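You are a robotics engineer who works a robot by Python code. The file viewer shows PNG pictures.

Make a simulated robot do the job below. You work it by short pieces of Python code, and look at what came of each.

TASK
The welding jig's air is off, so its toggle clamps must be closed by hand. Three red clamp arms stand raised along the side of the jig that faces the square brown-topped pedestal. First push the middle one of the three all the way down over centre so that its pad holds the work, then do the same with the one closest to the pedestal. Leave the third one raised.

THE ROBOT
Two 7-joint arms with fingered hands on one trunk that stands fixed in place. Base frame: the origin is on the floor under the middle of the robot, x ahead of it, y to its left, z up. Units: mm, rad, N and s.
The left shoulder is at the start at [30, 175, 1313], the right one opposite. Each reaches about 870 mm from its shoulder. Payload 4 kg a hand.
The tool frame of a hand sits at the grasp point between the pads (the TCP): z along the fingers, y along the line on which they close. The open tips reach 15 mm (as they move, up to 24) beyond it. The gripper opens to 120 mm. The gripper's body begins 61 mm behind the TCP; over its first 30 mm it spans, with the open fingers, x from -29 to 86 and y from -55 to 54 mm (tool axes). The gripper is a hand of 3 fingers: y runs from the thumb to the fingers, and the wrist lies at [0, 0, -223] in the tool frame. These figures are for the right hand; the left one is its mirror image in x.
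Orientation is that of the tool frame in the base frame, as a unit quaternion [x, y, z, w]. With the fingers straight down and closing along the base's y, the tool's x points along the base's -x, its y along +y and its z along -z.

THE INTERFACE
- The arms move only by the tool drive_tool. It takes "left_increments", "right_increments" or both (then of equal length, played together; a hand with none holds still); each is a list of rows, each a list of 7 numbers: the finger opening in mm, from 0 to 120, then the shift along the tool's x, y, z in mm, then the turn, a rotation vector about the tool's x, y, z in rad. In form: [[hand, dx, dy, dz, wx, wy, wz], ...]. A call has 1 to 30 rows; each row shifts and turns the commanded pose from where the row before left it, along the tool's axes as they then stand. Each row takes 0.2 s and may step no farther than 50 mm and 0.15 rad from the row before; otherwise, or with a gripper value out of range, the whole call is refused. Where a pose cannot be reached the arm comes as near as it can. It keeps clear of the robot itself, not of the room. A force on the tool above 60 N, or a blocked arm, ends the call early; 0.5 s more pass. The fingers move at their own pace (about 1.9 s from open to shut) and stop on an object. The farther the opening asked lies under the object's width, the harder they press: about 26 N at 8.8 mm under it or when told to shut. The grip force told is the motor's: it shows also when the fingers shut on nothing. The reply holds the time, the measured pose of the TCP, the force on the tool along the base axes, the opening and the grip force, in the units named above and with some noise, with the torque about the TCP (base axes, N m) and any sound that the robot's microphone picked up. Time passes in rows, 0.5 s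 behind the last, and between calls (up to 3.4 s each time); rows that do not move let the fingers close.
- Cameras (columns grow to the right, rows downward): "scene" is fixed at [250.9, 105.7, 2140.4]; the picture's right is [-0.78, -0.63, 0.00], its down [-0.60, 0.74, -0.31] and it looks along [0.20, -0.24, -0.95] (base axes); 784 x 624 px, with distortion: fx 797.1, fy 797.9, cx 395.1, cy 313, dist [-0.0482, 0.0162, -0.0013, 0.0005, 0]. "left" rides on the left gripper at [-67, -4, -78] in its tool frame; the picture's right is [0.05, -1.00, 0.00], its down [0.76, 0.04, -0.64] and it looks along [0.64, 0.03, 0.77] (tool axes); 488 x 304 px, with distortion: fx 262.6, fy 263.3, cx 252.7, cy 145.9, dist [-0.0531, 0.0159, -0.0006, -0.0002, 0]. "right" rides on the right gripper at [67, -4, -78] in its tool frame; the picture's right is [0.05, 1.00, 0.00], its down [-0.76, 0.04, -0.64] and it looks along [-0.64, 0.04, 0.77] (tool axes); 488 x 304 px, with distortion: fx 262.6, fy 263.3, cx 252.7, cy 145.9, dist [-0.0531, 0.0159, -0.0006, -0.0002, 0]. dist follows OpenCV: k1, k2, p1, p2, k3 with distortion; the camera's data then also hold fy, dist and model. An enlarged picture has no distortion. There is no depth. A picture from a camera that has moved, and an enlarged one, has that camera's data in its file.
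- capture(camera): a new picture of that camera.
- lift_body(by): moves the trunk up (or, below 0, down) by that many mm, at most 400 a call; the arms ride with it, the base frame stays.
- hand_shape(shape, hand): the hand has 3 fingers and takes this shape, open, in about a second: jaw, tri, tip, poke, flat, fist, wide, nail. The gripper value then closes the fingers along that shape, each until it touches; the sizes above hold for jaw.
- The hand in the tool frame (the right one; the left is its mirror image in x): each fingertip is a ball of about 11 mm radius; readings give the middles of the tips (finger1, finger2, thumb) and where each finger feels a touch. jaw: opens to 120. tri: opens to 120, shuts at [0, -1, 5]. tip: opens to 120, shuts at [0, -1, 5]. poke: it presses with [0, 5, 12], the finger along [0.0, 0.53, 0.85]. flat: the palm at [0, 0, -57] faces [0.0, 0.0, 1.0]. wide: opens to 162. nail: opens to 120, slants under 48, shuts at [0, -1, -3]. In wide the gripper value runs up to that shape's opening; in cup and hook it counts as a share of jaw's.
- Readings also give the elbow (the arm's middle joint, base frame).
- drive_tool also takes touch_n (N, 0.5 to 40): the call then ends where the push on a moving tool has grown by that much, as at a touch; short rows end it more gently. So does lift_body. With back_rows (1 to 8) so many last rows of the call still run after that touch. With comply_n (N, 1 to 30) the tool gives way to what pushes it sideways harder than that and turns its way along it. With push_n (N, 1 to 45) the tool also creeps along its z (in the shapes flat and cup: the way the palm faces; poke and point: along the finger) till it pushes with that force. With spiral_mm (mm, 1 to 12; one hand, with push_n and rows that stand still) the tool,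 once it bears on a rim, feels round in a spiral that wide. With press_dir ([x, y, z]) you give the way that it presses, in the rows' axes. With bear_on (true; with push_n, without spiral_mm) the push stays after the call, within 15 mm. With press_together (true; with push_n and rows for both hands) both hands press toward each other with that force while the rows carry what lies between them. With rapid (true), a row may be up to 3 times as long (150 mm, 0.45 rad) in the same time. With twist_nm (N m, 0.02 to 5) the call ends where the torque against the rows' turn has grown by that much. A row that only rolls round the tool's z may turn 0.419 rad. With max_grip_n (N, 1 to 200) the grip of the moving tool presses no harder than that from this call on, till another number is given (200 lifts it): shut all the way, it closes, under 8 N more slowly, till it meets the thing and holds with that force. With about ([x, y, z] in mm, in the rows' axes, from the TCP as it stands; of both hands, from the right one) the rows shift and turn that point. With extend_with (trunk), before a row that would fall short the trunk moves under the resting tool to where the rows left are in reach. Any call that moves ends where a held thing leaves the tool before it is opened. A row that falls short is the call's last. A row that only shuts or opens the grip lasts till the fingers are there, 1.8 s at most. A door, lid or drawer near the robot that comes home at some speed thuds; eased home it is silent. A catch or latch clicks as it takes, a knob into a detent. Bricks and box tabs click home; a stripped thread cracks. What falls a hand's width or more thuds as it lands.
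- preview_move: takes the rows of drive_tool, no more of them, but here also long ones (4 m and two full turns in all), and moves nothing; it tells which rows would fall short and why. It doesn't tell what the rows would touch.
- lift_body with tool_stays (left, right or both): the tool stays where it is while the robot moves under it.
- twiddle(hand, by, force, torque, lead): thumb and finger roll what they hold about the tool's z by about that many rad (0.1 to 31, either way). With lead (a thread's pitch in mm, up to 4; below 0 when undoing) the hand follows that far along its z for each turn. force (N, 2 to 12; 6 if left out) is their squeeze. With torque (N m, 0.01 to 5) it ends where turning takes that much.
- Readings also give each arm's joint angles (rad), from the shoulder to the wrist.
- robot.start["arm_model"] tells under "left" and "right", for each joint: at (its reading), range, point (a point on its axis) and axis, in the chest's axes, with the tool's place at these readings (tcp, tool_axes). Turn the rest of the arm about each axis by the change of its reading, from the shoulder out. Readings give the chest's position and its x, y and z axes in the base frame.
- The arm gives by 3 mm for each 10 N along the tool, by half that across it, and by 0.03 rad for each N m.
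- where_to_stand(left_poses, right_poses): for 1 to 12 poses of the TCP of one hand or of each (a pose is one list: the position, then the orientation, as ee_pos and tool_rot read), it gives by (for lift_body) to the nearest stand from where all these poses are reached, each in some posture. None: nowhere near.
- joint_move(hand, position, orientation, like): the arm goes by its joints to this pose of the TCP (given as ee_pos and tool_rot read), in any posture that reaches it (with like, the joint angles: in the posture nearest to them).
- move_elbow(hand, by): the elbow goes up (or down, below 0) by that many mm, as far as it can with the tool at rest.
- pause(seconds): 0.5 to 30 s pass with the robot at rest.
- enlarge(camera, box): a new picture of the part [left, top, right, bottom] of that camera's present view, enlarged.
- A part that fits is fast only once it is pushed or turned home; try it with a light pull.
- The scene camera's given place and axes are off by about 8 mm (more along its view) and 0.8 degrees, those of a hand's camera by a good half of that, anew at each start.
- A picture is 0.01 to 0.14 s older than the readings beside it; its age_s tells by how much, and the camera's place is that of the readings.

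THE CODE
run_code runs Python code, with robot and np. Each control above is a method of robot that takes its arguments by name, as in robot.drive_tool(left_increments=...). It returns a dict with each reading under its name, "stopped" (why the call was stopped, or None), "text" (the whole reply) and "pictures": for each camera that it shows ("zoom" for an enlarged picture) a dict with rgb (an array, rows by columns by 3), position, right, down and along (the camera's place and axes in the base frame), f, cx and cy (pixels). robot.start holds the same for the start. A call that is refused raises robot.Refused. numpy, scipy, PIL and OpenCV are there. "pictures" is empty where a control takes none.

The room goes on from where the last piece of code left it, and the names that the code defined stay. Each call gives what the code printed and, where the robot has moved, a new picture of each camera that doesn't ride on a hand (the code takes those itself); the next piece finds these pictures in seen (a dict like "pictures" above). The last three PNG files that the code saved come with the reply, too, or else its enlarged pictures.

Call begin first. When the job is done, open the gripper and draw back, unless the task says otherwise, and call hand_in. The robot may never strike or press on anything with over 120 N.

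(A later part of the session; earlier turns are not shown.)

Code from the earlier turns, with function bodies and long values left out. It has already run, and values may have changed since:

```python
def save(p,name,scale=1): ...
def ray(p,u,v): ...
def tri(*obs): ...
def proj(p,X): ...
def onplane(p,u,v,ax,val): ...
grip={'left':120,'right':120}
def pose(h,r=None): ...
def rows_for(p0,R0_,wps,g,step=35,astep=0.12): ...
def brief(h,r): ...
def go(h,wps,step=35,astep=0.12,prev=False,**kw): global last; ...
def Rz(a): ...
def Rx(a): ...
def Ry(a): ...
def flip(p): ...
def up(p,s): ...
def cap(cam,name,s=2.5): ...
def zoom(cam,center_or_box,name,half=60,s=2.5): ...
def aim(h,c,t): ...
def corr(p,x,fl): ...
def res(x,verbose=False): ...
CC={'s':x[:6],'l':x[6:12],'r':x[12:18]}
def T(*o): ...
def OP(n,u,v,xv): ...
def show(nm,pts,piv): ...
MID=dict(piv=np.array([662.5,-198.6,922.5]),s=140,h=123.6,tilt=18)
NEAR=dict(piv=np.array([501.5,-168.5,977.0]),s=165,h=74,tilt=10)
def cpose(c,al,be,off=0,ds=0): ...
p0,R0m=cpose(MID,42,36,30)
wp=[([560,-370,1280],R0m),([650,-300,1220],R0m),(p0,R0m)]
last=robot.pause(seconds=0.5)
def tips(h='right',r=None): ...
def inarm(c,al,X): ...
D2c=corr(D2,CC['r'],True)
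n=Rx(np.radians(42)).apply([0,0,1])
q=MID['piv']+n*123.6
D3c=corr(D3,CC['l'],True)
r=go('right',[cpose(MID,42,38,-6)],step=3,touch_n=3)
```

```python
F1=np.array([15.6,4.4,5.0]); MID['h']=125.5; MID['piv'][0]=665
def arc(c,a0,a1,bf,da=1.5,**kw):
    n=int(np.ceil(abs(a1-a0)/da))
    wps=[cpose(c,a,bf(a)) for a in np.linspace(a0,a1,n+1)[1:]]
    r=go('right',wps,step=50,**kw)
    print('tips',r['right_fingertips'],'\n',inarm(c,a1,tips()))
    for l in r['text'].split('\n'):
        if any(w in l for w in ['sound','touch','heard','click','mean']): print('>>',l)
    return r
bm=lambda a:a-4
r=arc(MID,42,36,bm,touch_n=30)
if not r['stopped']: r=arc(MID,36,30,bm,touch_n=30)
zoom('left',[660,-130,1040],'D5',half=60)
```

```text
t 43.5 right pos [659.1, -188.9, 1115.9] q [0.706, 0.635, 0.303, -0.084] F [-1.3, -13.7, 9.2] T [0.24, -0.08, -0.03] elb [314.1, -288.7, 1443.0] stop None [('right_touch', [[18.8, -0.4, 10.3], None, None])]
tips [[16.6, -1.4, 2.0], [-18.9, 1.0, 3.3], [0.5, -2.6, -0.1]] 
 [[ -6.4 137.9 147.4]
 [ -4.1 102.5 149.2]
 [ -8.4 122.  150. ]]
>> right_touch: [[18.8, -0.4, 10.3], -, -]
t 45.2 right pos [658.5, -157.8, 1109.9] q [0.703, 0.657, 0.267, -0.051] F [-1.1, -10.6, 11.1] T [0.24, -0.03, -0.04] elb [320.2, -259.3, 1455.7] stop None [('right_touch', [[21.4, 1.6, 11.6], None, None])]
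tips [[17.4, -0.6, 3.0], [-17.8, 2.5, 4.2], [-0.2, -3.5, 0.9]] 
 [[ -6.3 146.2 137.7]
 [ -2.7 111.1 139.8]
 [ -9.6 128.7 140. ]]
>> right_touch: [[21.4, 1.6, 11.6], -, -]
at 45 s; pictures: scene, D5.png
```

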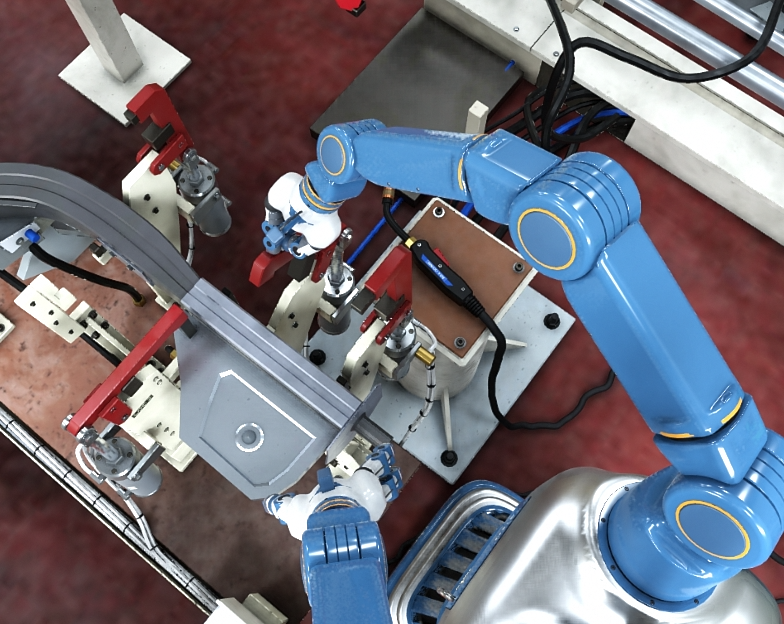

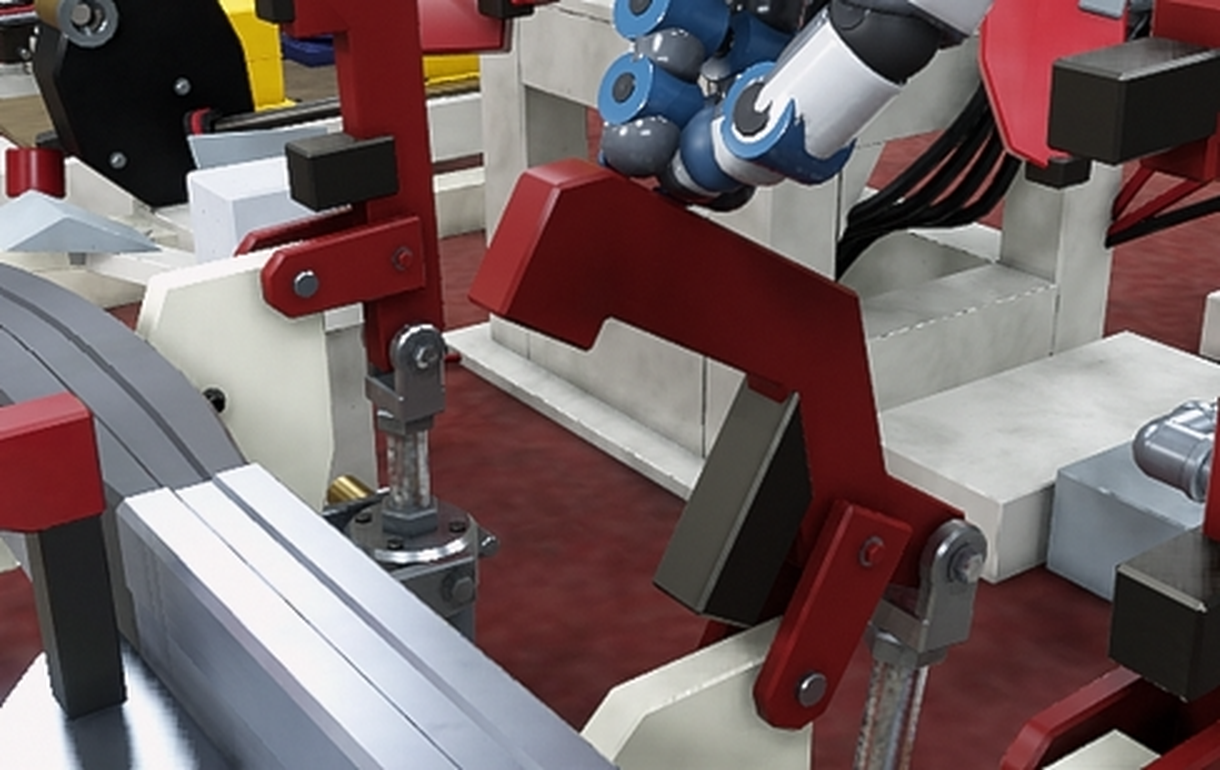

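```python
def linkang(p,uv_piv,uv_bolt,xv,cam='l'):
    pc=corr(p,CC[cam],True)
    a=onplane(pc,*uv_piv,0,xv); b=onplane(pc,*uv_bolt,0,xv+1.2); d=b-a
    return a,np.degrees(np.arctan2(d[2],d[1]))-90,np.hypot(d[1],d[2])
print(linkang(D4,(757,766),(834,642),641)); a,al,_=linkang(D5,(812,690),(874,551),641); print(a,al)
print(inarm(MID,al,tips()))
def arc2(c,a0,a1,bf,da=1.5,ds=0,dx=0,**kw):
    global last
    n=int(np.ceil(abs(a1-a0)/da))
    wps=[cpose(c,a,bf(a),ds=ds*i/n) for i,a in enumerate(np.linspace(a0,a1,n+1))]
    wps=[(p+[dx*i/n,0,0],R) for i,(p,R) in enumerate(wps)]
    rows=rows_for(wps[0][0],wps[0][1],wps[1:],0,50,0.14)
    r=robot.drive_tool(right_increments=rows,**kw); last=r; brief('right',r)
    print('tips',r['right_fingertips'],'\n',inarm(c,a1,tips()))
    for l in r['text'].split('\n'):
        if any(w in l for w in ['sound','heard','click','mean']): print('>>',l)
    return r
r=arc2(MID,30,21,bm,ds=-3,dx=1,touch_n=25)
if not r['stopped']: r=arc2(MID,21,13,bm,touch_n=25)
zoom('left',[660,-110,1010],'D6',half=60)
```

```text
(array([ 641. , -199.1,  922.7]), np.float64(43.10631865735695), np.float64(48.94898382905726))
[ 641.  -198.8  919.8] 30.649431811130952
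[[ -6.3 147.8 136.1]
 [ -2.7 112.7 138.6]
 [ -9.6 130.3 138.5]]
t 46.8 right pos [658.8, -129.2, 1101.8] q [0.704, 0.678, 0.212, 0.007] F [-0.9, -7.3, 13.7] T [0.3, -0.06, -0.01] elb [328.2, -210.6, 1464.2] stop None [('right_touch', [[21.1, -0.5, 12.1], None, None])]
tips [[17.6, -1.3, 2.3], [-18.7, 2.7, 5.6], [-0.1, -3.5, 0.6]] 
 [[ -6.9 146.4 138.6]
 [ -1.7 110.1 139.4]
 [ -9.3 128.8 140.9]]
t 48.4 right pos [658.7, -104.2, 1089.8] q [0.703, 0.69, 0.166, 0.054] F [0.5, -5.9, 11.4] T [0.25, -0.07, 0.03] elb [330.5, -164.6, 1463.5] stop None [('right_touch', [[20.4, 0.7, 11.0], None, None])]
tips [[18.4, -0.5, 3.7], [-18.7, 2.7, 5.6], [-0.1, -3.5, 0.6]] 
 [[ -5.8 147.7 136.9]
 [ -1.9 110.7 138.5]
 [ -9.4 129.4 140.1]]
at 48 s; pictures: scene, D6.png
```

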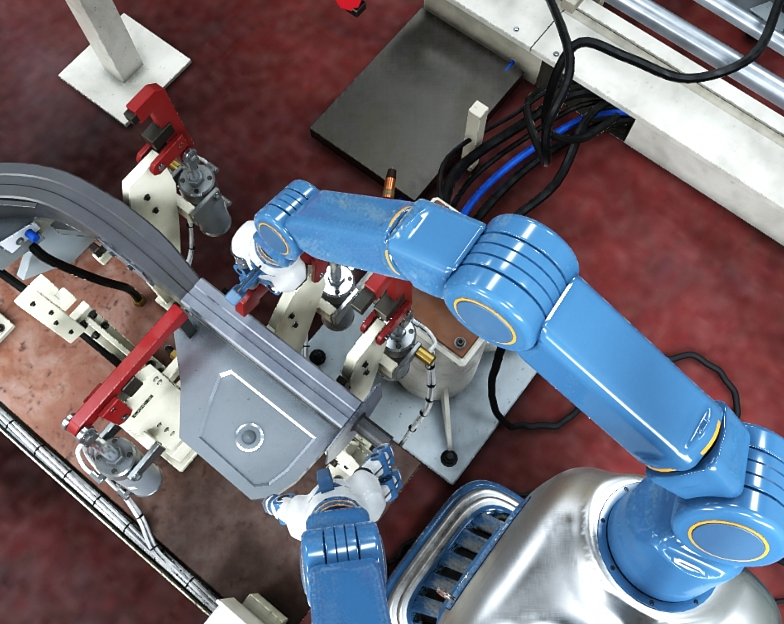

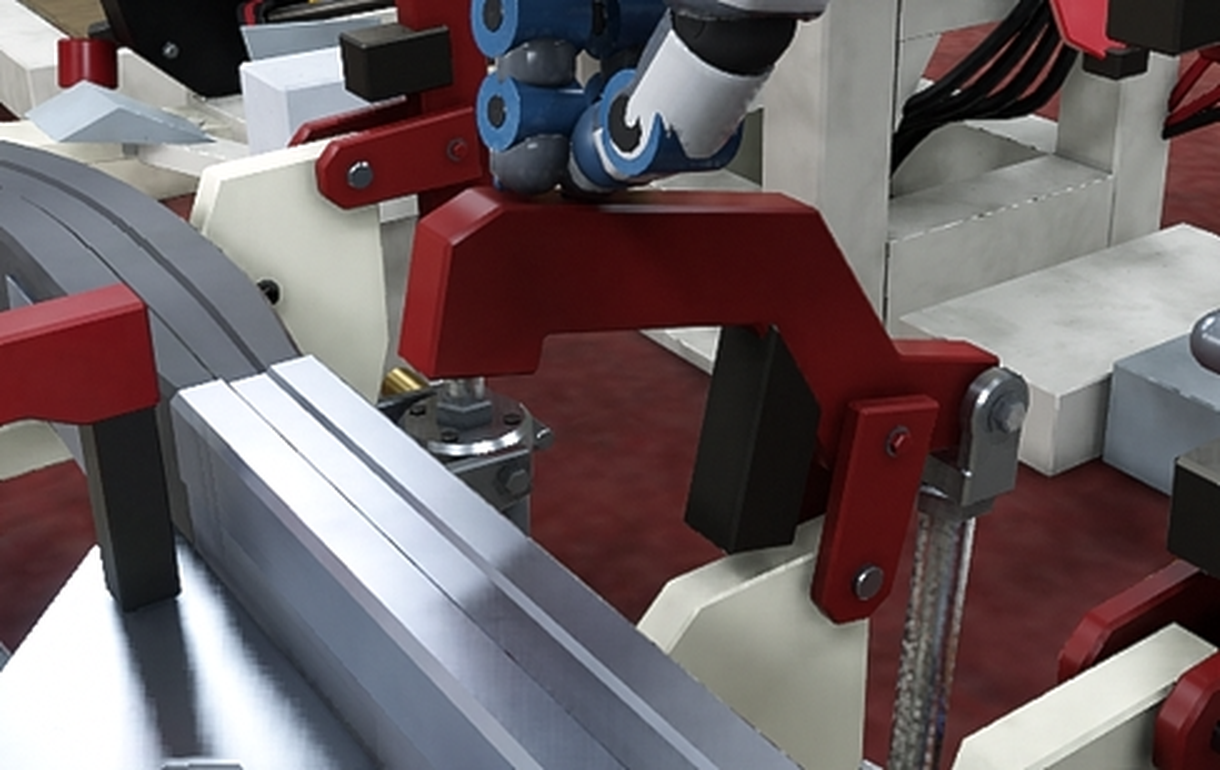

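```python
print(linkang(D6,(868,582),(900,441),641))
bm2=lambda a:max(a-4,-1)
a=13
for a1 in [10,8,6,4,2]:
    r=arc2(MID,a,a1,bm2,da=1,ds=-0.6,touch_n=25); a=a1
    if r['stopped'] or np.linalg.norm(r['right_force'])>38: break
print(a)
zoom('left',[660,-110,1000],'D7',half=50)
```

```text
(array([ 641. , -198.6,  920.5]), np.float64(13.979119387883387), np.float64(50.36092155149165))
t 49.5 right pos [656.9, -96.3, 1085.7] q [0.7, 0.695, 0.148, 0.073] F [-1.9, -3.9, 12.6] T [0.26, -0.02, 0.01] elb [331.4, -146.1, 1458.3] stop None [('right_touch', [[20.5, 0.6, 12.4], None, None])]
tips [[18.4, -0.5, 3.7], [-18.7, 2.7, 5.6], [-0.1, -3.5, 0.6]] 
 [[ -7.6 147.2 138. ]
 [ -3.6 110.2 139.8]
 [-11.2 128.8 141.3]]
t 50.4 right pos [657.4, -89.8, 1080.6] q [0.7, 0.696, 0.136, 0.088] F [-1.9, -1.9, 11.8] T [0.23, -0.06, 0.0] elb [327.2, -132.3, 1457.2] stop None [('right_touch', [[19.4, 1.4, 11.0], None, None])]
tips [[18.4, -0.5, 3.7], [-18.7, 2.7, 5.6], [-0.1, -3.5, 0.6]] 
 [[ -7.  147.8 136.4]
 [ -3.2 110.8 138.3]
 [-10.7 129.5 139.8]]
t 51.2 right pos [658.6, -83.9, 1076.3] q [0.695, 0.702, 0.124, 0.098] F [-1.0, -1.4, 14.3] T [0.25, -0.08, 0.03] elb [328.1, -121.9, 1452.6] stop None [('right_touch', [[21.1, 0.8, 11.6], None, [4.9, -1.1, 6.9]])]
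tips [[18.4, -0.5, 3.7], [-18.7, 2.7, 5.6], [-0.1, -3.5, 0.6]] 
 [[ -6.  148.3 136. ]
 [ -1.8 111.2 137.8]
 [ -9.5 129.9 139.3]]
t 52.1 right pos [658.6, -78.7, 1072.4] q [0.695, 0.702, 0.114, 0.112] F [-0.2, -0.3, 13.7] T [0.26, -0.06, 0.02] elb [329.6, -107.3, 1448.3] stop None [('right_touch', [[21.0, 0.7, 11.7], None, [4.7, -0.9, 6.8]])]
tips [[18.4, -0.5, 3.7], [-18.7, 2.7, 5.6], [-0.2, -3.5, 0.7]] 
 [[ -5.9 148.2 136.2]
 [ -1.9 111.1 138. ]
 [ -9.5 129.7 139.4]]
t 52.9 right pos [657.7, -74.1, 1068.6] q [0.693, 0.703, 0.107, 0.116] F [-2.5, -1.1, 13.5] T [0.18, -0.01, 0.06] elb [329.1, -101.5, 1442.9] stop None [('right_touch', [[17.2, 1.2, 10.6], None, [4.9, -1.4, 9.1]])]
tips [[18.4, -0.5, 3.7], [-18.7, 2.7, 5.6], [-0.2, -3.5, 0.7]] 
 [[ -6.8 147.7 137.1]
 [ -2.8 110.7 138.1]
 [-10.4 129.2 139.9]]
2
at 53 s; pictures: scene, D7.png
```

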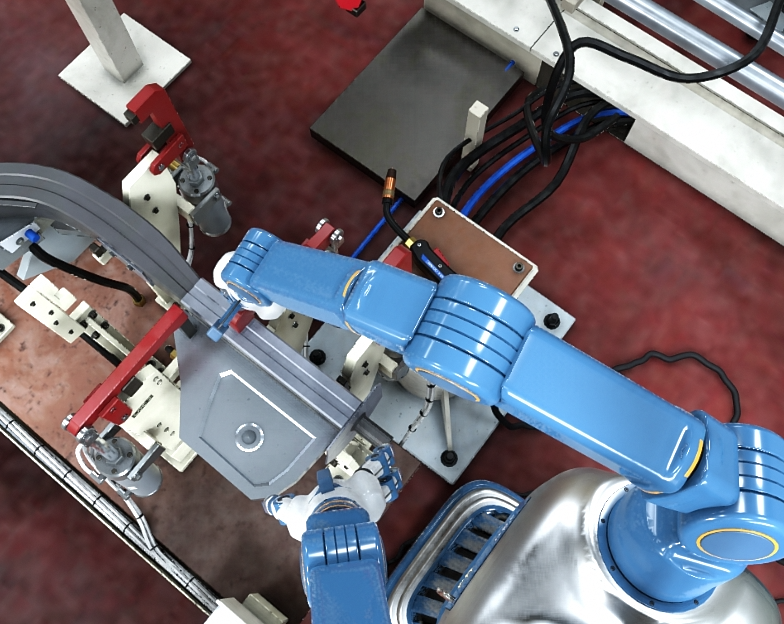

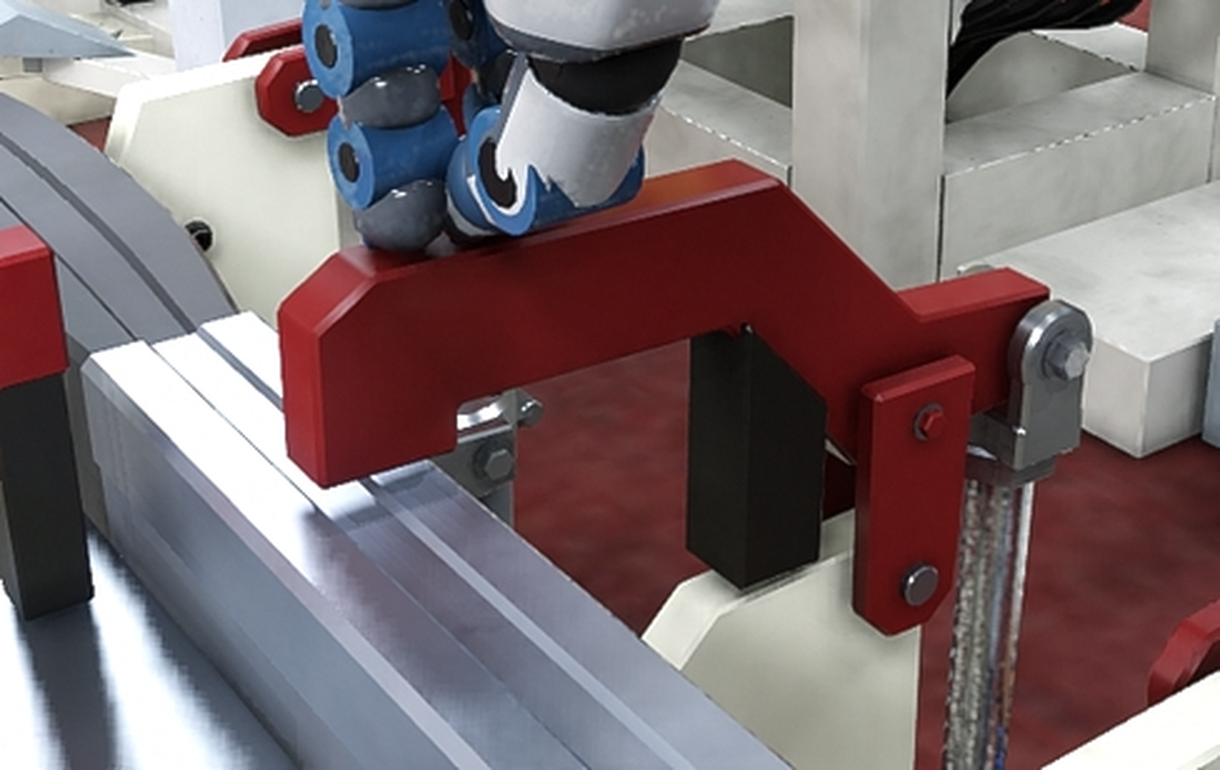

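```python
print(linkang(D7,(920,585),(931,423),641))
for a1 in [1,0,-1,-2,-3,-4]:
    r=arc2(MID,a,a1,lambda a:-1,da=0.5,ds=-0.8,touch_n=25); a=a1
    if r['stopped'] or np.linalg.norm(r['right_force'])>33: break
print(a)
zoom('left',[660,-110,1000],'D8',half=50)
```

```text
(array([ 641. , -198.6,  920.3]), np.float64(2.4880193939026043), np.float64(49.898813236313494))
t 53.7 right pos [658.1, -72.3, 1066.9] q [0.694, 0.703, 0.107, 0.115] F [-2.8, 0.0, 14.9] T [0.14, -0.05, 0.02] elb [329.9, -100.8, 1441.3] stop None [('right_touch', [[13.9, 1.1, 11.9], None, [5.7, -1.6, 8.7]])]
tips [[18.4, -0.5, 3.7], [-18.7, 2.7, 5.6], [-0.7, -2.6, 0.4]] 
 [[ -6.4 147.1 137.9]
 [ -2.4 110.  138.3]
 [ -9.2 128.  141. ]]
t 54.5 right pos [657.8, -70.6, 1065.4] q [0.693, 0.703, 0.106, 0.116] F [-2.8, -1.0, 14.3] T [0.13, -0.04, 0.0] elb [329.5, -99.9, 1440.4] stop None [('right_touch', [[12.6, 1.4, 12.3], None, [5.5, -1.0, 9.2]])]
tips [[18.4, -0.5, 3.7], [-18.7, 2.7, 5.6], [-0.7, -2.6, 0.4]] 
 [[ -6.7 146.3 138.9]
 [ -2.7 109.3 138.7]
 [ -9.5 127.3 141.7]]
t 55.4 right pos [658.7, -68.8, 1062.4] q [0.694, 0.702, 0.107, 0.118] F [1.2, 0.7, 15.2] T [0.18, -0.09, -0.05] elb [329.0, -96.0, 1435.9] stop None [('right_touch', [[11.7, 0.0, 10.5], None, None])]
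tips [[18.4, -0.9, 2.4], [-18.7, 0.2, 3.1], [-0.4, -0.9, -0.4]] 
 [[ -6.6 145.7 139.6]
 [ -5.  108.7 139.3]
 [ -7.3 126.9 142.2]]
t 56.1 right pos [658.0, -67.8, 1061.5] q [0.692, 0.704, 0.106, 0.12] F [-1.8, -4.2, 20.1] T [0.16, -0.1, 0.01] elb [331.7, -96.2, 1437.8] stop None [('right_touch', [[12.4, 2.2, 11.2], None, [4.3, -0.4, 6.8]])]
tips [[17.7, 0.4, 3.3], [-17.9, 0.8, 2.7], [0.3, -1.8, 0.7]] 
 [[ -5.8 143.6 140.7]
 [ -5.1 108.  140.9]
 [ -8.5 126.2 142.3]]
t 56.7 right pos [657.9, -67.4, 1061.4] q [0.693, 0.703, 0.107, 0.122] F [-1.6, -5.5, 24.7] T [0.14, -0.15, -0.01] elb [331.7, -96.2, 1437.8] stop None [('right_touch', [[11.2, 1.4, 10.7], [-11.9, 2.6, 9.1], [5.1, -1.0, 7.0]])]
tips [[17.7, 0.4, 3.3], [-19.4, 1.1, 2.9], [0.3, -1.8, 0.7]] 
 [[ -5.9 141.5 143.1]
 [ -4.9 104.5 142.6]
 [ -8.6 124.1 144.3]]
t 57.4 right pos [658.1, -67.8, 1062.6] q [0.692, 0.703, 0.108, 0.123] F [-3.0, -6.2, 28.4] T [0.11, -0.16, -0.01] elb [330.8, -94.2, 1438.2] stop None [('right_touch', [[10.9, 2.5, 11.2], [-12.3, 1.9, 10.4], [4.5, -0.3, 7.4]])]
tips [[17.1, 0.2, 3.2], [-19.4, 1.1, 2.9], [0.3, -1.8, 0.7]] 
 [[ -5.9 137.9 146.7]
 [ -4.7 101.5 145.6]
 [ -8.4 121.  147.7]]
-4
at 57 s; pictures: scene, D8.png
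```

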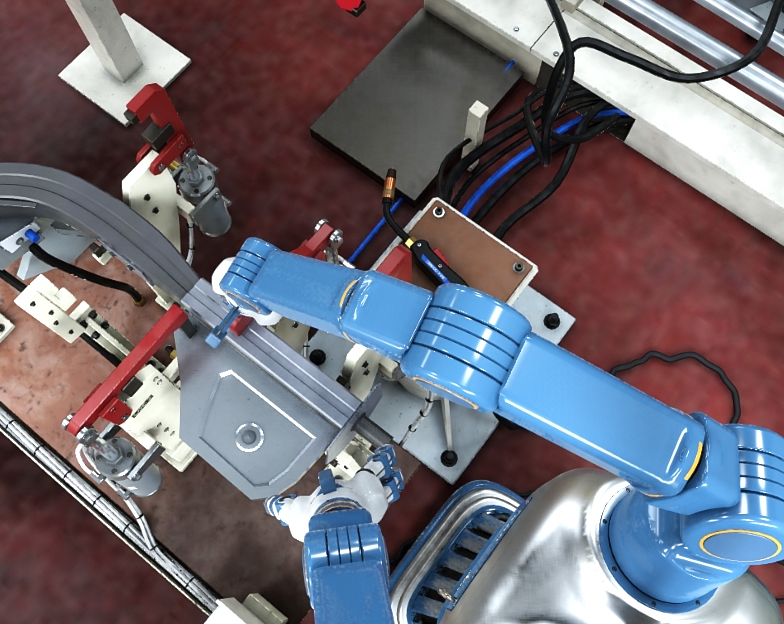

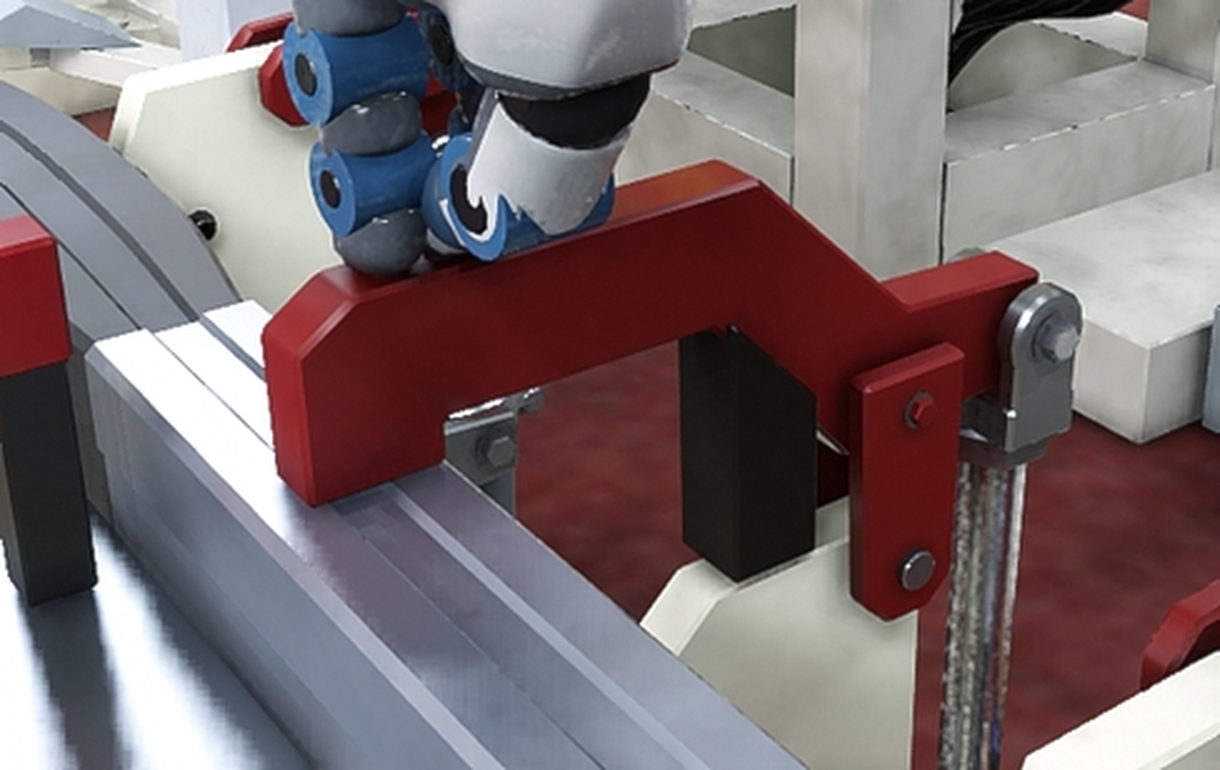

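```python
print(linkang(D8,(917,569),(921,408),641))
print(last['text'])
def shift(h,d,n=1,**kw):
    global last
    p,R=pose(h); v=R.inv().apply(np.array(d,float)/n)
    r=robot.drive_tool(**{h+'_increments':[[grip[h],*map(float,v),0,0,0]]*n},**kw); last=r; brief(h,r)
    for l in r['text'].split('\n'):
        if any(w in l for w in ['sound','heard','click','mean']): print('>>',l)
    return r
for i in range(5):
    r=shift('right',[0,0,-2],2)
    print(tips()[0])
    if r['stopped'] or np.linalg.norm(r['right_force'])>43: break
zoom('left',[660,-110,1000],'D9',half=50)
```

```text
(array([ 641. , -198.9,  923.6]), np.float64(-0.30023867548840144), np.float64(50.55748208777356))
time: 57.4
left_ee_pos: [375.6, 65.4, 1190.2]
left_tool_rot: [0.934, -0.278, 0.211, 0.073]
left_force: [-0.1, -0.9, 1.1]
left_wrist_torque: [0.01, -0.02, 0.0]
left_grip_width: 119.8
left_gripper_force: 0.1
left_shape: jaw
left_fingertips: [[-15.0, 71.5, 5.0], [14.8, 71.2, 5.0], [0.3, -72.2, 2.6]]
left_joint angles: [-0.581, 0.253, -0.333, 2.45, -0.593, 0.148, -1.365]
left_elbow: [133.2, 230.0, 1625.6]
right_ee_pos: [658.1, -67.8, 1062.6]
right_tool_rot: [0.692, 0.703, 0.108, 0.123]
right_force: [-3.0, -6.2, 28.4]
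right_wrist_torque: [0.11, -0.16, -0.01]
right_grip_width: 0.1
right_gripper_force: 26.2
right_shape: jaw
right_fingertips: [[17.1, 0.2, 3.2], [-19.4, 1.1, 2.9], [0.3, -1.8, 0.7]]
right_touch: [[10.9, 2.5, 11.2], [-12.3, 1.9, 10.4], [4.5, -0.3, 7.4]]
right_joint angles: [-0.426, 1.206, -0.508, 1.178, 0.075, 0.571, 0.157]
right_elbow: [330.8, -94.2, 1438.2]
right joints allow a turn about the tool's z of: [3.316, -3.84]
trunk travel left (down, up): [-374.0, 166.0]
chest position: [-3.5, -0.4, 1313.2]
chest axes: [[1.0, 0.0, 0.0029], [0.0, 1.0, 0.0005], [-0.0029, -0.0005, 1.0]]
t 58.0 right pos [658.3, -67.6, 1062.6] q [0.692, 0.703, 0.109, 0.124] F [-5.5, -7.3, 32.5] T [0.11, -0.16, -0.01] elb [328.1, -95.9, 1436.9] stop None [('right_touch', [[10.2, 2.2, 10.8], [-12.7, 3.2, 12.3], [4.5, 0.2, 7.3]])]
[ 659.3  -50.6 1059.2]
t 58.7 right pos [658.3, -67.6, 1062.7] q [0.692, 0.702, 0.111, 0.125] F [-3.8, -6.8, 36.1] T [0.08, -0.21, -0.03] elb [330.8, -94.4, 1437.4] stop None [('right_touch', [[11.7, 1.7, 11.2], [-13.1, 2.9, 12.4], [4.7, 1.0, 5.8]])]
[ 659.4  -50.6 1059.4]
t 59.3 right pos [658.4, -67.5, 1062.7] q [0.693, 0.701, 0.111, 0.126] F [-5.5, -7.4, 36.5] T [0.07, -0.15, 0.01] elb [329.4, -93.6, 1434.7] stop None [('right_touch', [[11.5, 1.1, 11.5], [-12.9, 3.1, 12.9], [6.1, -0.1, 6.0]])]
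[ 659.5  -50.5 1059.4]
t 59.8 right pos [658.3, -67.5, 1062.6] q [0.692, 0.702, 0.112, 0.126] F [-4.9, -6.8, 41.5] T [0.08, -0.25, 0.01] elb [326.7, -95.3, 1436.3] stop None [('right_touch', [[11.6, 1.4, 10.6], [-13.0, 3.5, 13.9], [5.0, 0.6, 5.8]])]
[ 659.4  -50.5 1059.3]
t 60.3 right pos [658.3, -67.5, 1062.6] q [0.692, 0.702, 0.113, 0.126] F [-5.3, -6.6, 43.8] T [0.04, -0.21, 0.0] elb [326.7, -95.3, 1436.3] stop None [('right_touch', [[12.6, 2.0, 11.1], [-13.6, 3.1, 14.6], [5.7, 0.0, 7.0]])]
[ 659.4  -50.5 1059.3]
at 60 s; pictures: scene, D9.png
```

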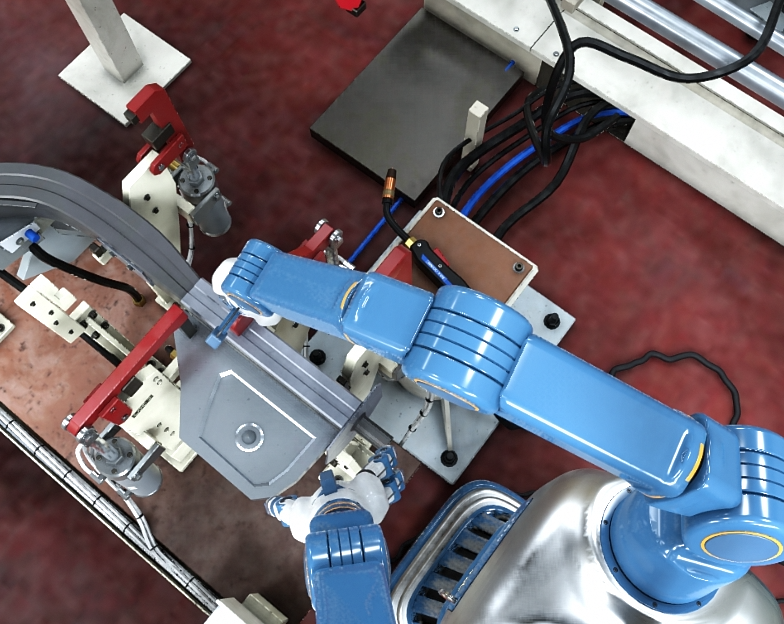

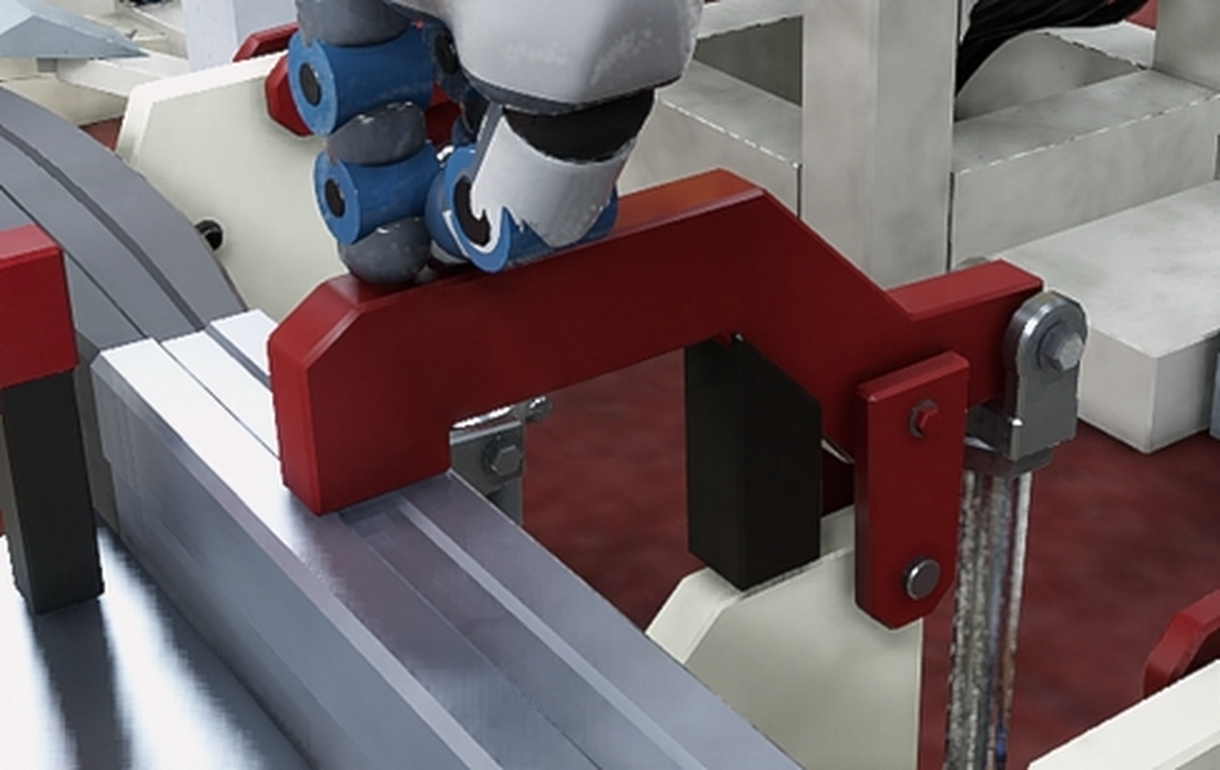

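```python
shift('right',[0,-8,30],6)
shift('right',[0,-10,70],4)
last=robot.pause(seconds=2)
zoom('left',[660,-110,1000],'E1',half=50)
zoom('left',[660,-45,995],'E2',half=25)
cap('right','E3')
```

```text
t 62.0 right pos [657.7, -72.8, 1065.5] q [0.693, 0.704, 0.099, 0.116] F [0.0, 0.7, 0.2] T [0.02, 0.02, 0.0] elb [328.2, -102.9, 1441.3] stop None []
t 63.4 right pos [659.7, -84.5, 1134.6] q [0.693, 0.704, 0.099, 0.116] F [0.3, -0.1, 0.2] T [0.02, 0.01, 0.0] elb [315.0, -111.2, 1480.3] stop None []
at 67 s; pictures: scene, E1.png, E2.png, E3.png
```

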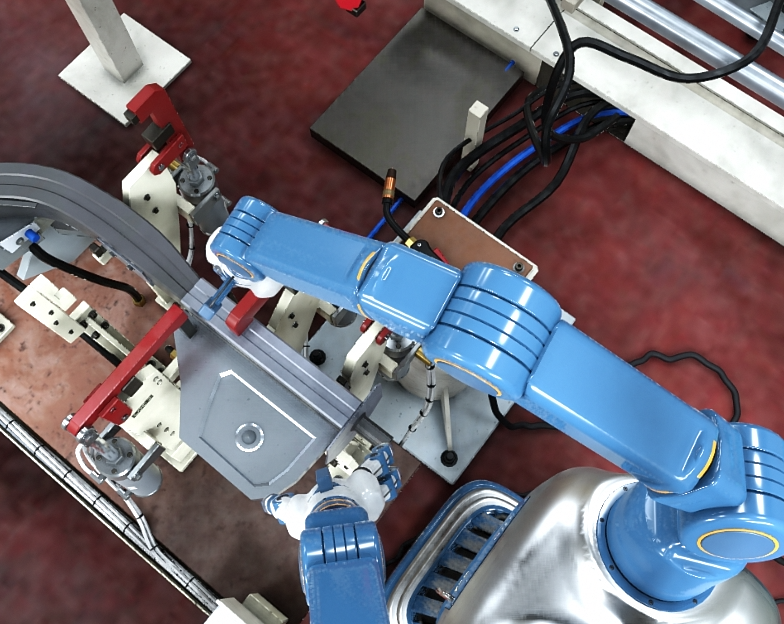

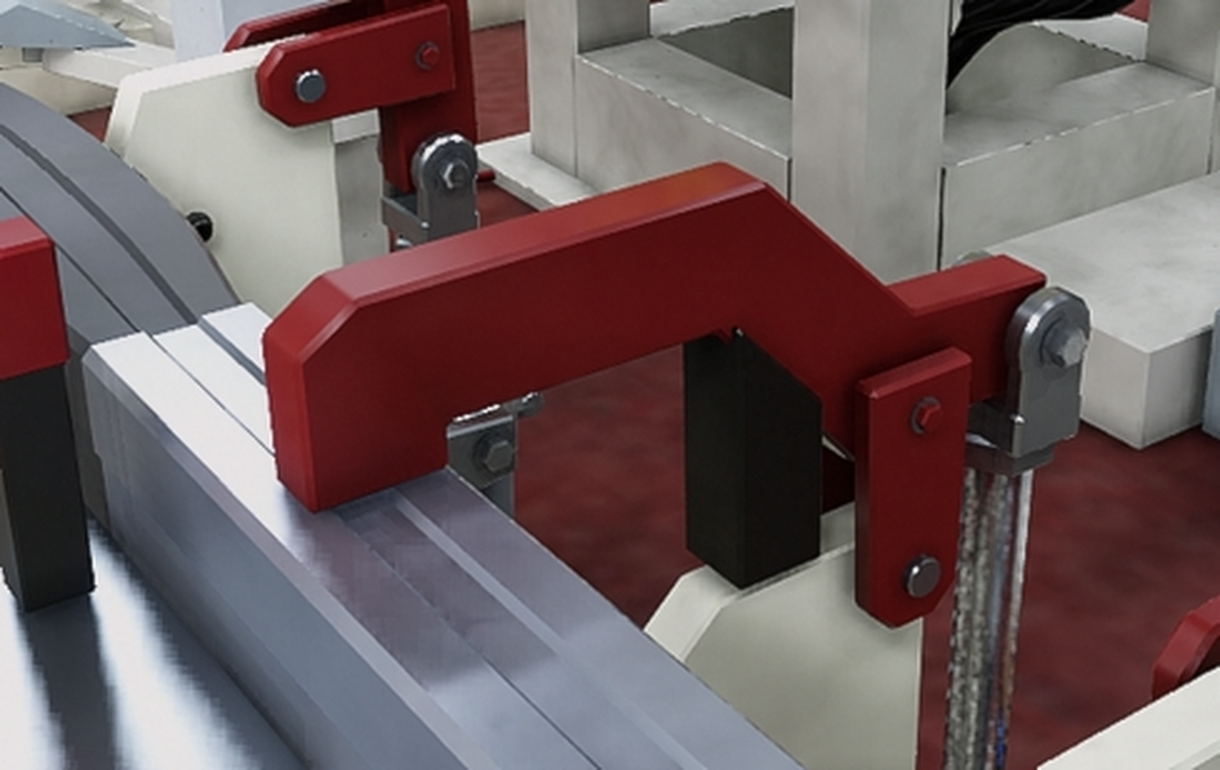

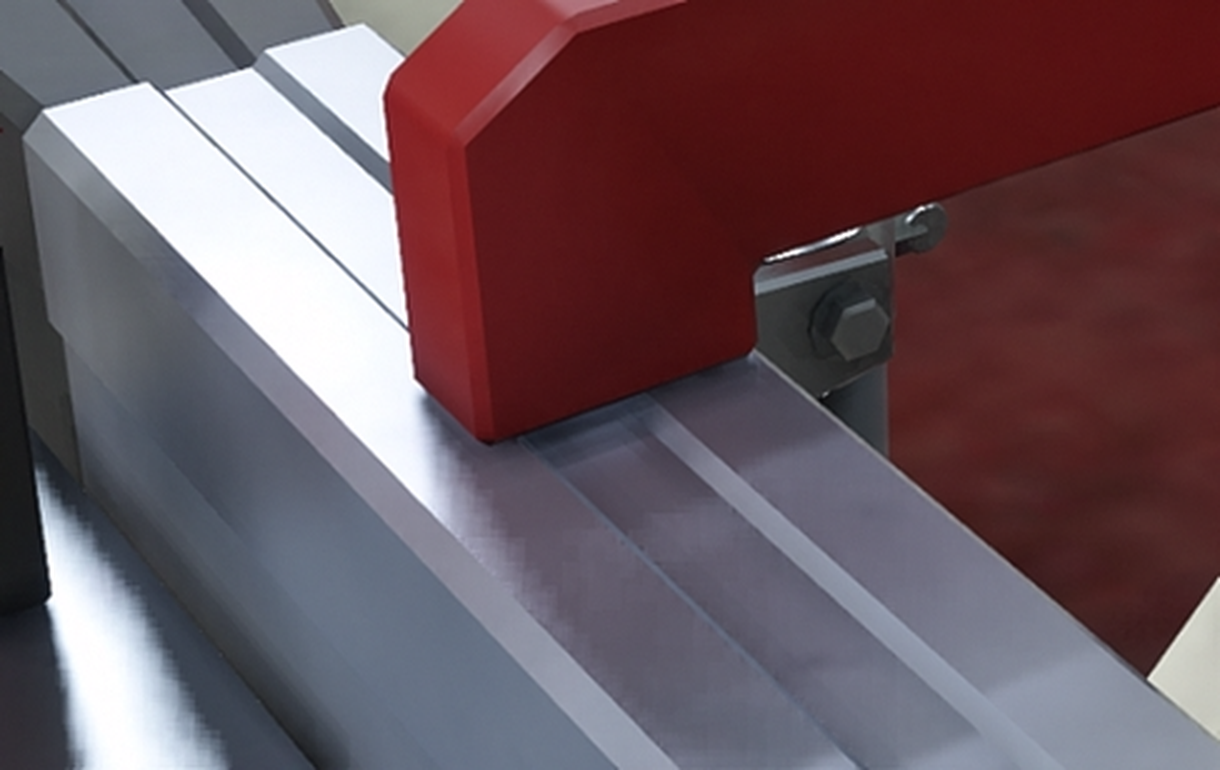

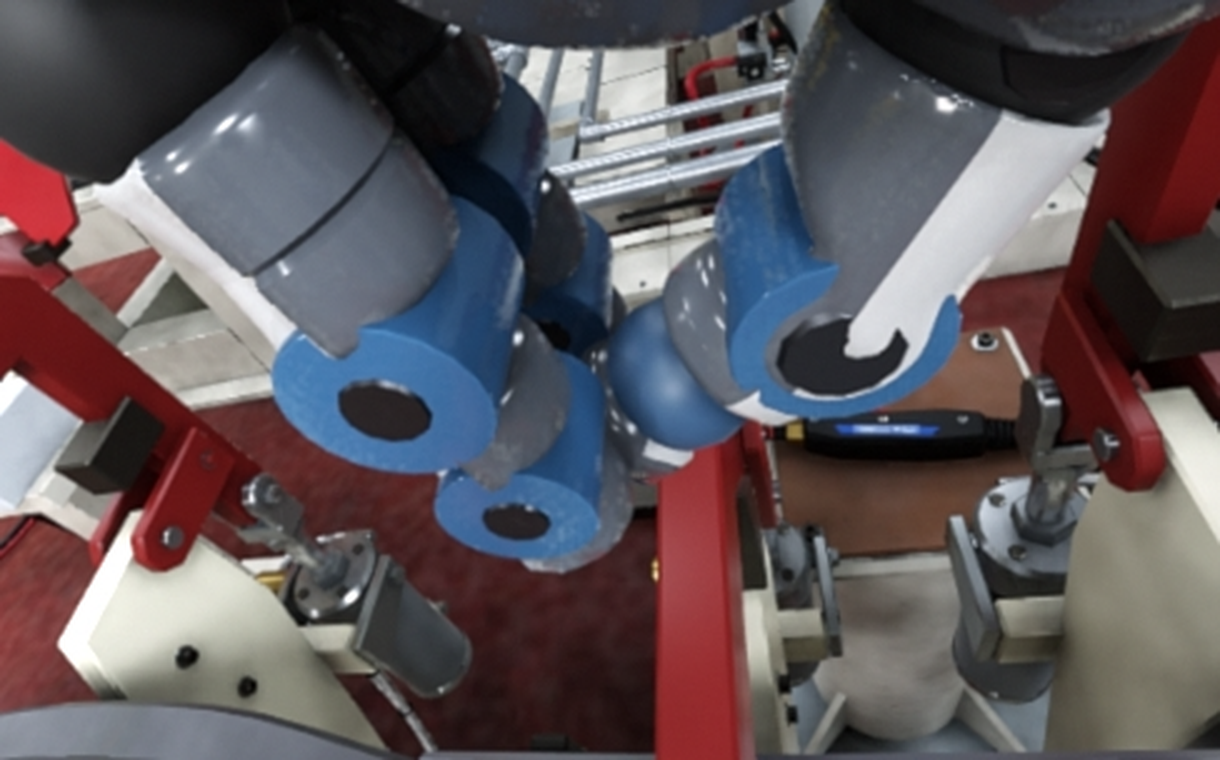

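```python
print(linkang(E1,(923,576),(929,413),641))
p,R=aim('left',[270,210,1240],[500,-80,1060]); print(p)
go('left',[(p,R)])
NEAR.update(s=166,h=76,tilt=15); NEAR['piv'][0]=500.5
F1=np.array([17.5,1.0,3.5])
bn=lambda a:-1+a*(70/88)
p1,R1=cpose(NEAR,88,bn(88),35); print(p1,R1.as_matrix())
pp,RR=pose('right')
wp=[([660,-100,1200],RR),([640,-330,1250],R0m),([540,-350,1200],R1),(p1+[0,-15,0],R1),(p1,R1)]
go('right',wp,prev=True)
rows=rows_for(pp,RR,wp+[cpose(NEAR,a,bn(a)) for a in [88,75,60,45,30,15,0,-5]],0,step=500,astep=3)
print(robot.preview_move(right_increments=rows)['text'])
```

```text
(array([ 641. , -199.2,  921.4]), np.float64(0.31986089769043247), np.float64(50.634439337959066))
[ 327.3  136.5 1196.3]
t 70.0 left pos [328.3, 136.2, 1196.2] q [0.891, -0.401, 0.186, 0.098] F [0.2, -0.1, 0.2] T [0.01, 0.0, 0.01] elb [73.2, 290.3, 1621.7] stop None []
[ 498.6 -293.8 1131.9] [[-0.   1.   0.3]
 [ 0.4 -0.2  0.9]
 [ 0.9  0.1 -0.3]]
18 every row is in reach
right fingertips at the last pose, as now bent (base frame): [[502.0, -285.0, 1147.0], [502.0, -297.0, 1115.0], [491.0, -290.0, 1131.0]]
every row is in reach
right fingertips at the last pose, as now bent (base frame): [[502.0, 3.0, 1049.0], [502.0, -30.0, 1052.0], [491.0, -14.0, 1050.0]]
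at 70 s; pictures: scene
```

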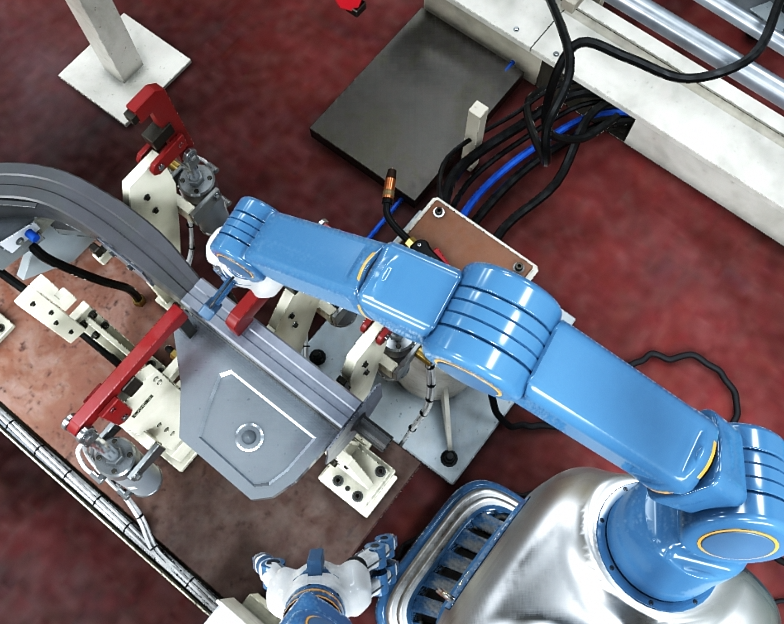

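```python
go('right',wp,step=28,astep=0.1)
last=robot.pause(seconds=0.5); brief('right',last); print(p1,last['right_fingertips'],last['right_joint angles'])
print(inarm(NEAR,88,tips()))
cap('left','G1'); cap('right','G2')
```

```text
t 77.5 right pos [496.6, -294.1, 1132.3] q [0.63, 0.526, 0.474, -0.319] F [0.1, -0.7, 0.4] T [0.0, 0.01, 0.01] elb [241.8, -409.1, 1430.5] stop None []
t 78.1 right pos [496.7, -294.0, 1132.4] q [0.63, 0.526, 0.474, -0.319] F [0.4, 0.3, -0.1] T [0.0, 0.0, 0.01] elb [241.8, -409.1, 1430.5] stop None []
[ 498.6 -293.8 1131.9] [[16.0, 4.2, 4.8], [-17.8, 4.2, 4.9], [-0.5, -7.2, 2.8]] [0.717, 0.86, 0.047, 1.44, 0.817, 1.323, -0.974]
[[  1.5 164.9 122.3]
 [  1.6 132.9 133.2]
 [-10.  148.9 126.7]]
at 79 s; pictures: scene, G1.png, G2.png
```

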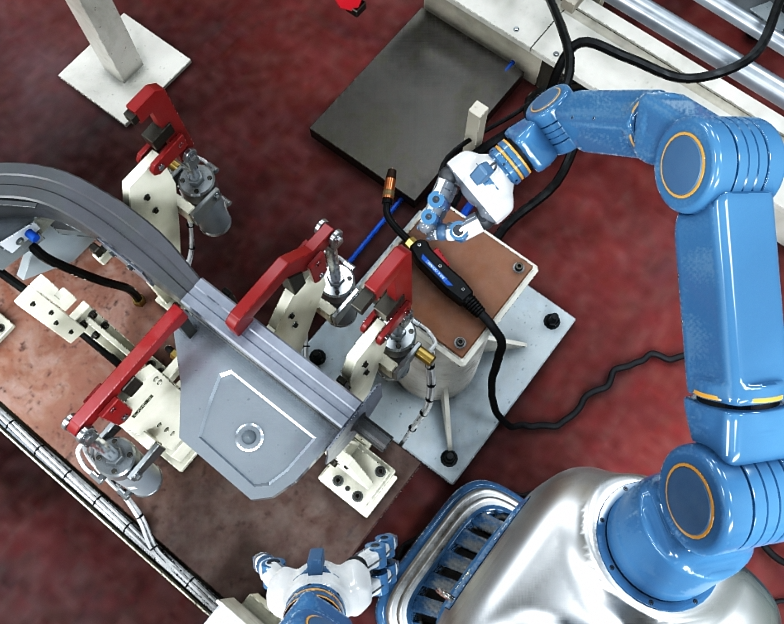

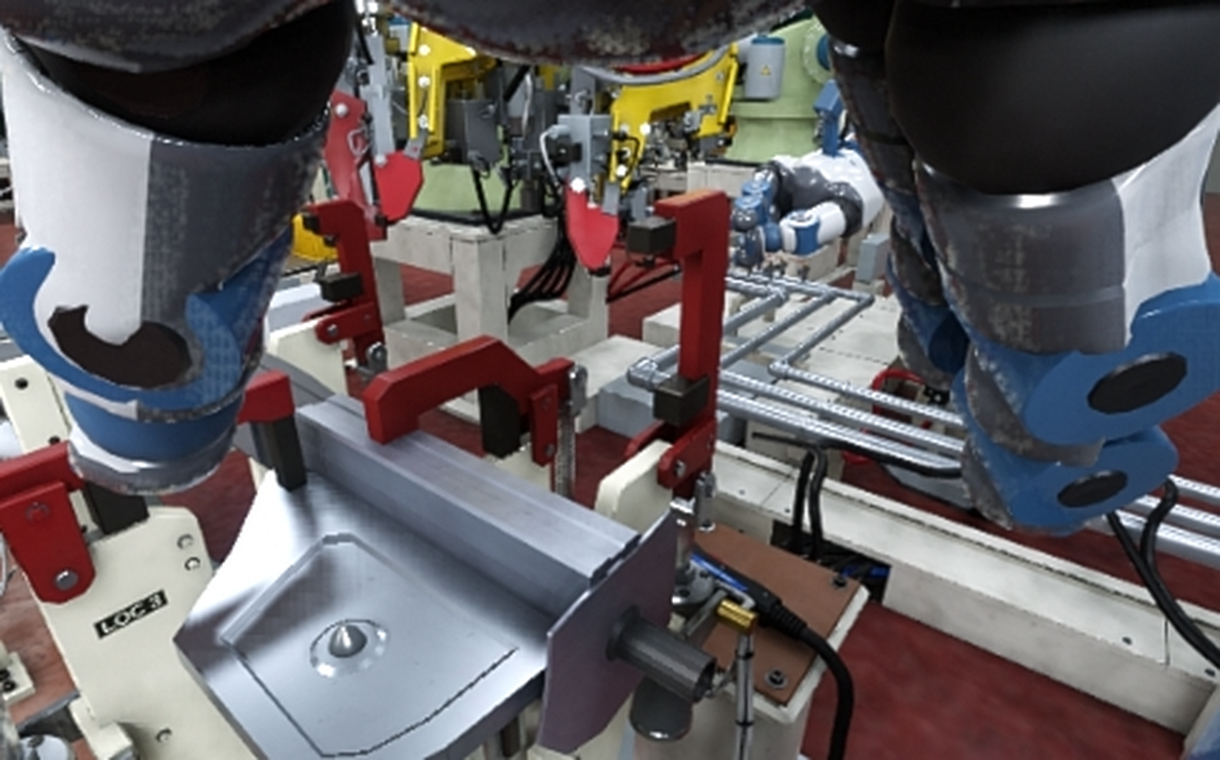

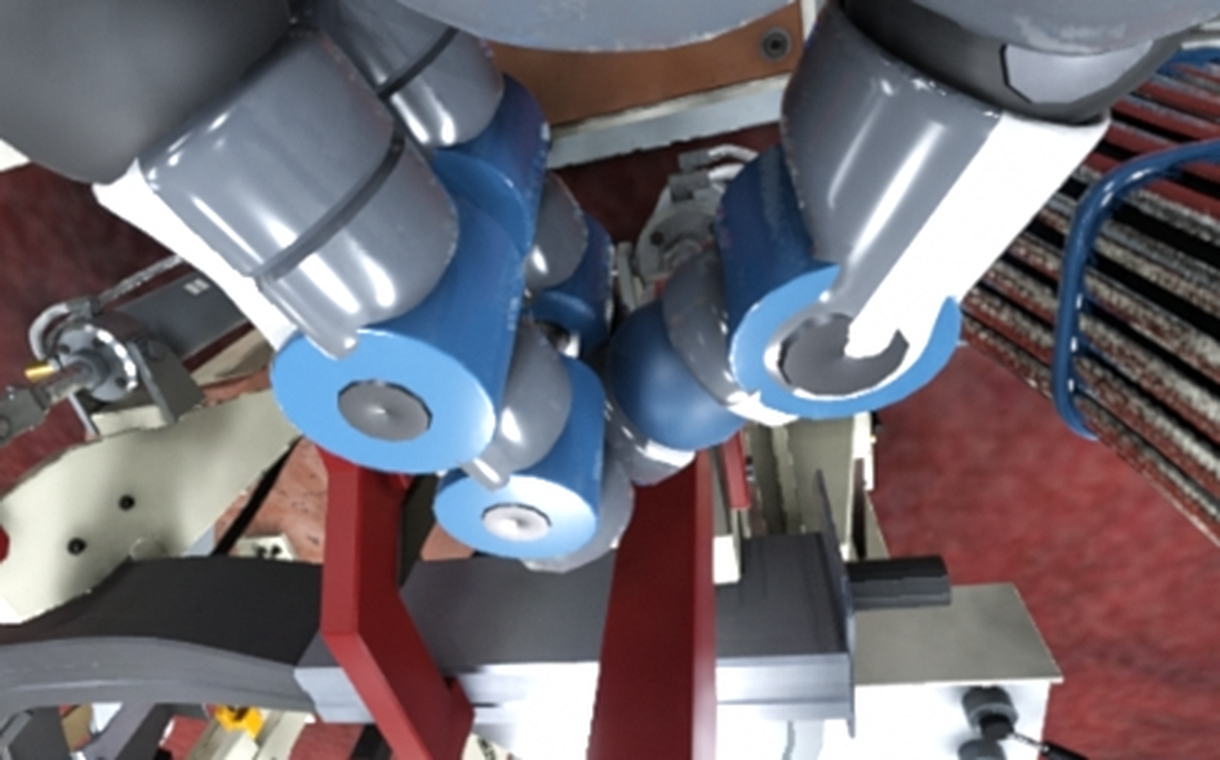

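```python
G2c=corr(G2,CC['r'],True)
n=Rx(np.radians(88)).apply([0,0,1]); q=NEAR['piv']+n*74
for u,v in [(590,745),(693,745),(714,745),(611,580),(695,580),(712,580)]:
    o,d=ray(G2c,u,v); X=o+d*((q-o)@n)/(d@n); print(u,v,X,inarm(NEAR,88,X))
```

```text
590 745 [ 508.9 -236.3 1154.5] [  8.4 175.   74. ]
693 745 [ 491.  -236.3 1154.5] [ -9.5 175.1  74. ]
714 745 [ 487.5 -236.3 1154.6] [-13.  175.1  74. ]
611 580 [ 509.4 -237.7 1116.5] [  8.9 137.   74. ]
695 580 [ 490.8 -237.6 1118. ] [ -9.7 138.5  74. ]
712 580 [ 487.2 -237.6 1118.3] [-13.3 138.8  74. ]
at 79 s; pictures: none, as the robot has not moved
```

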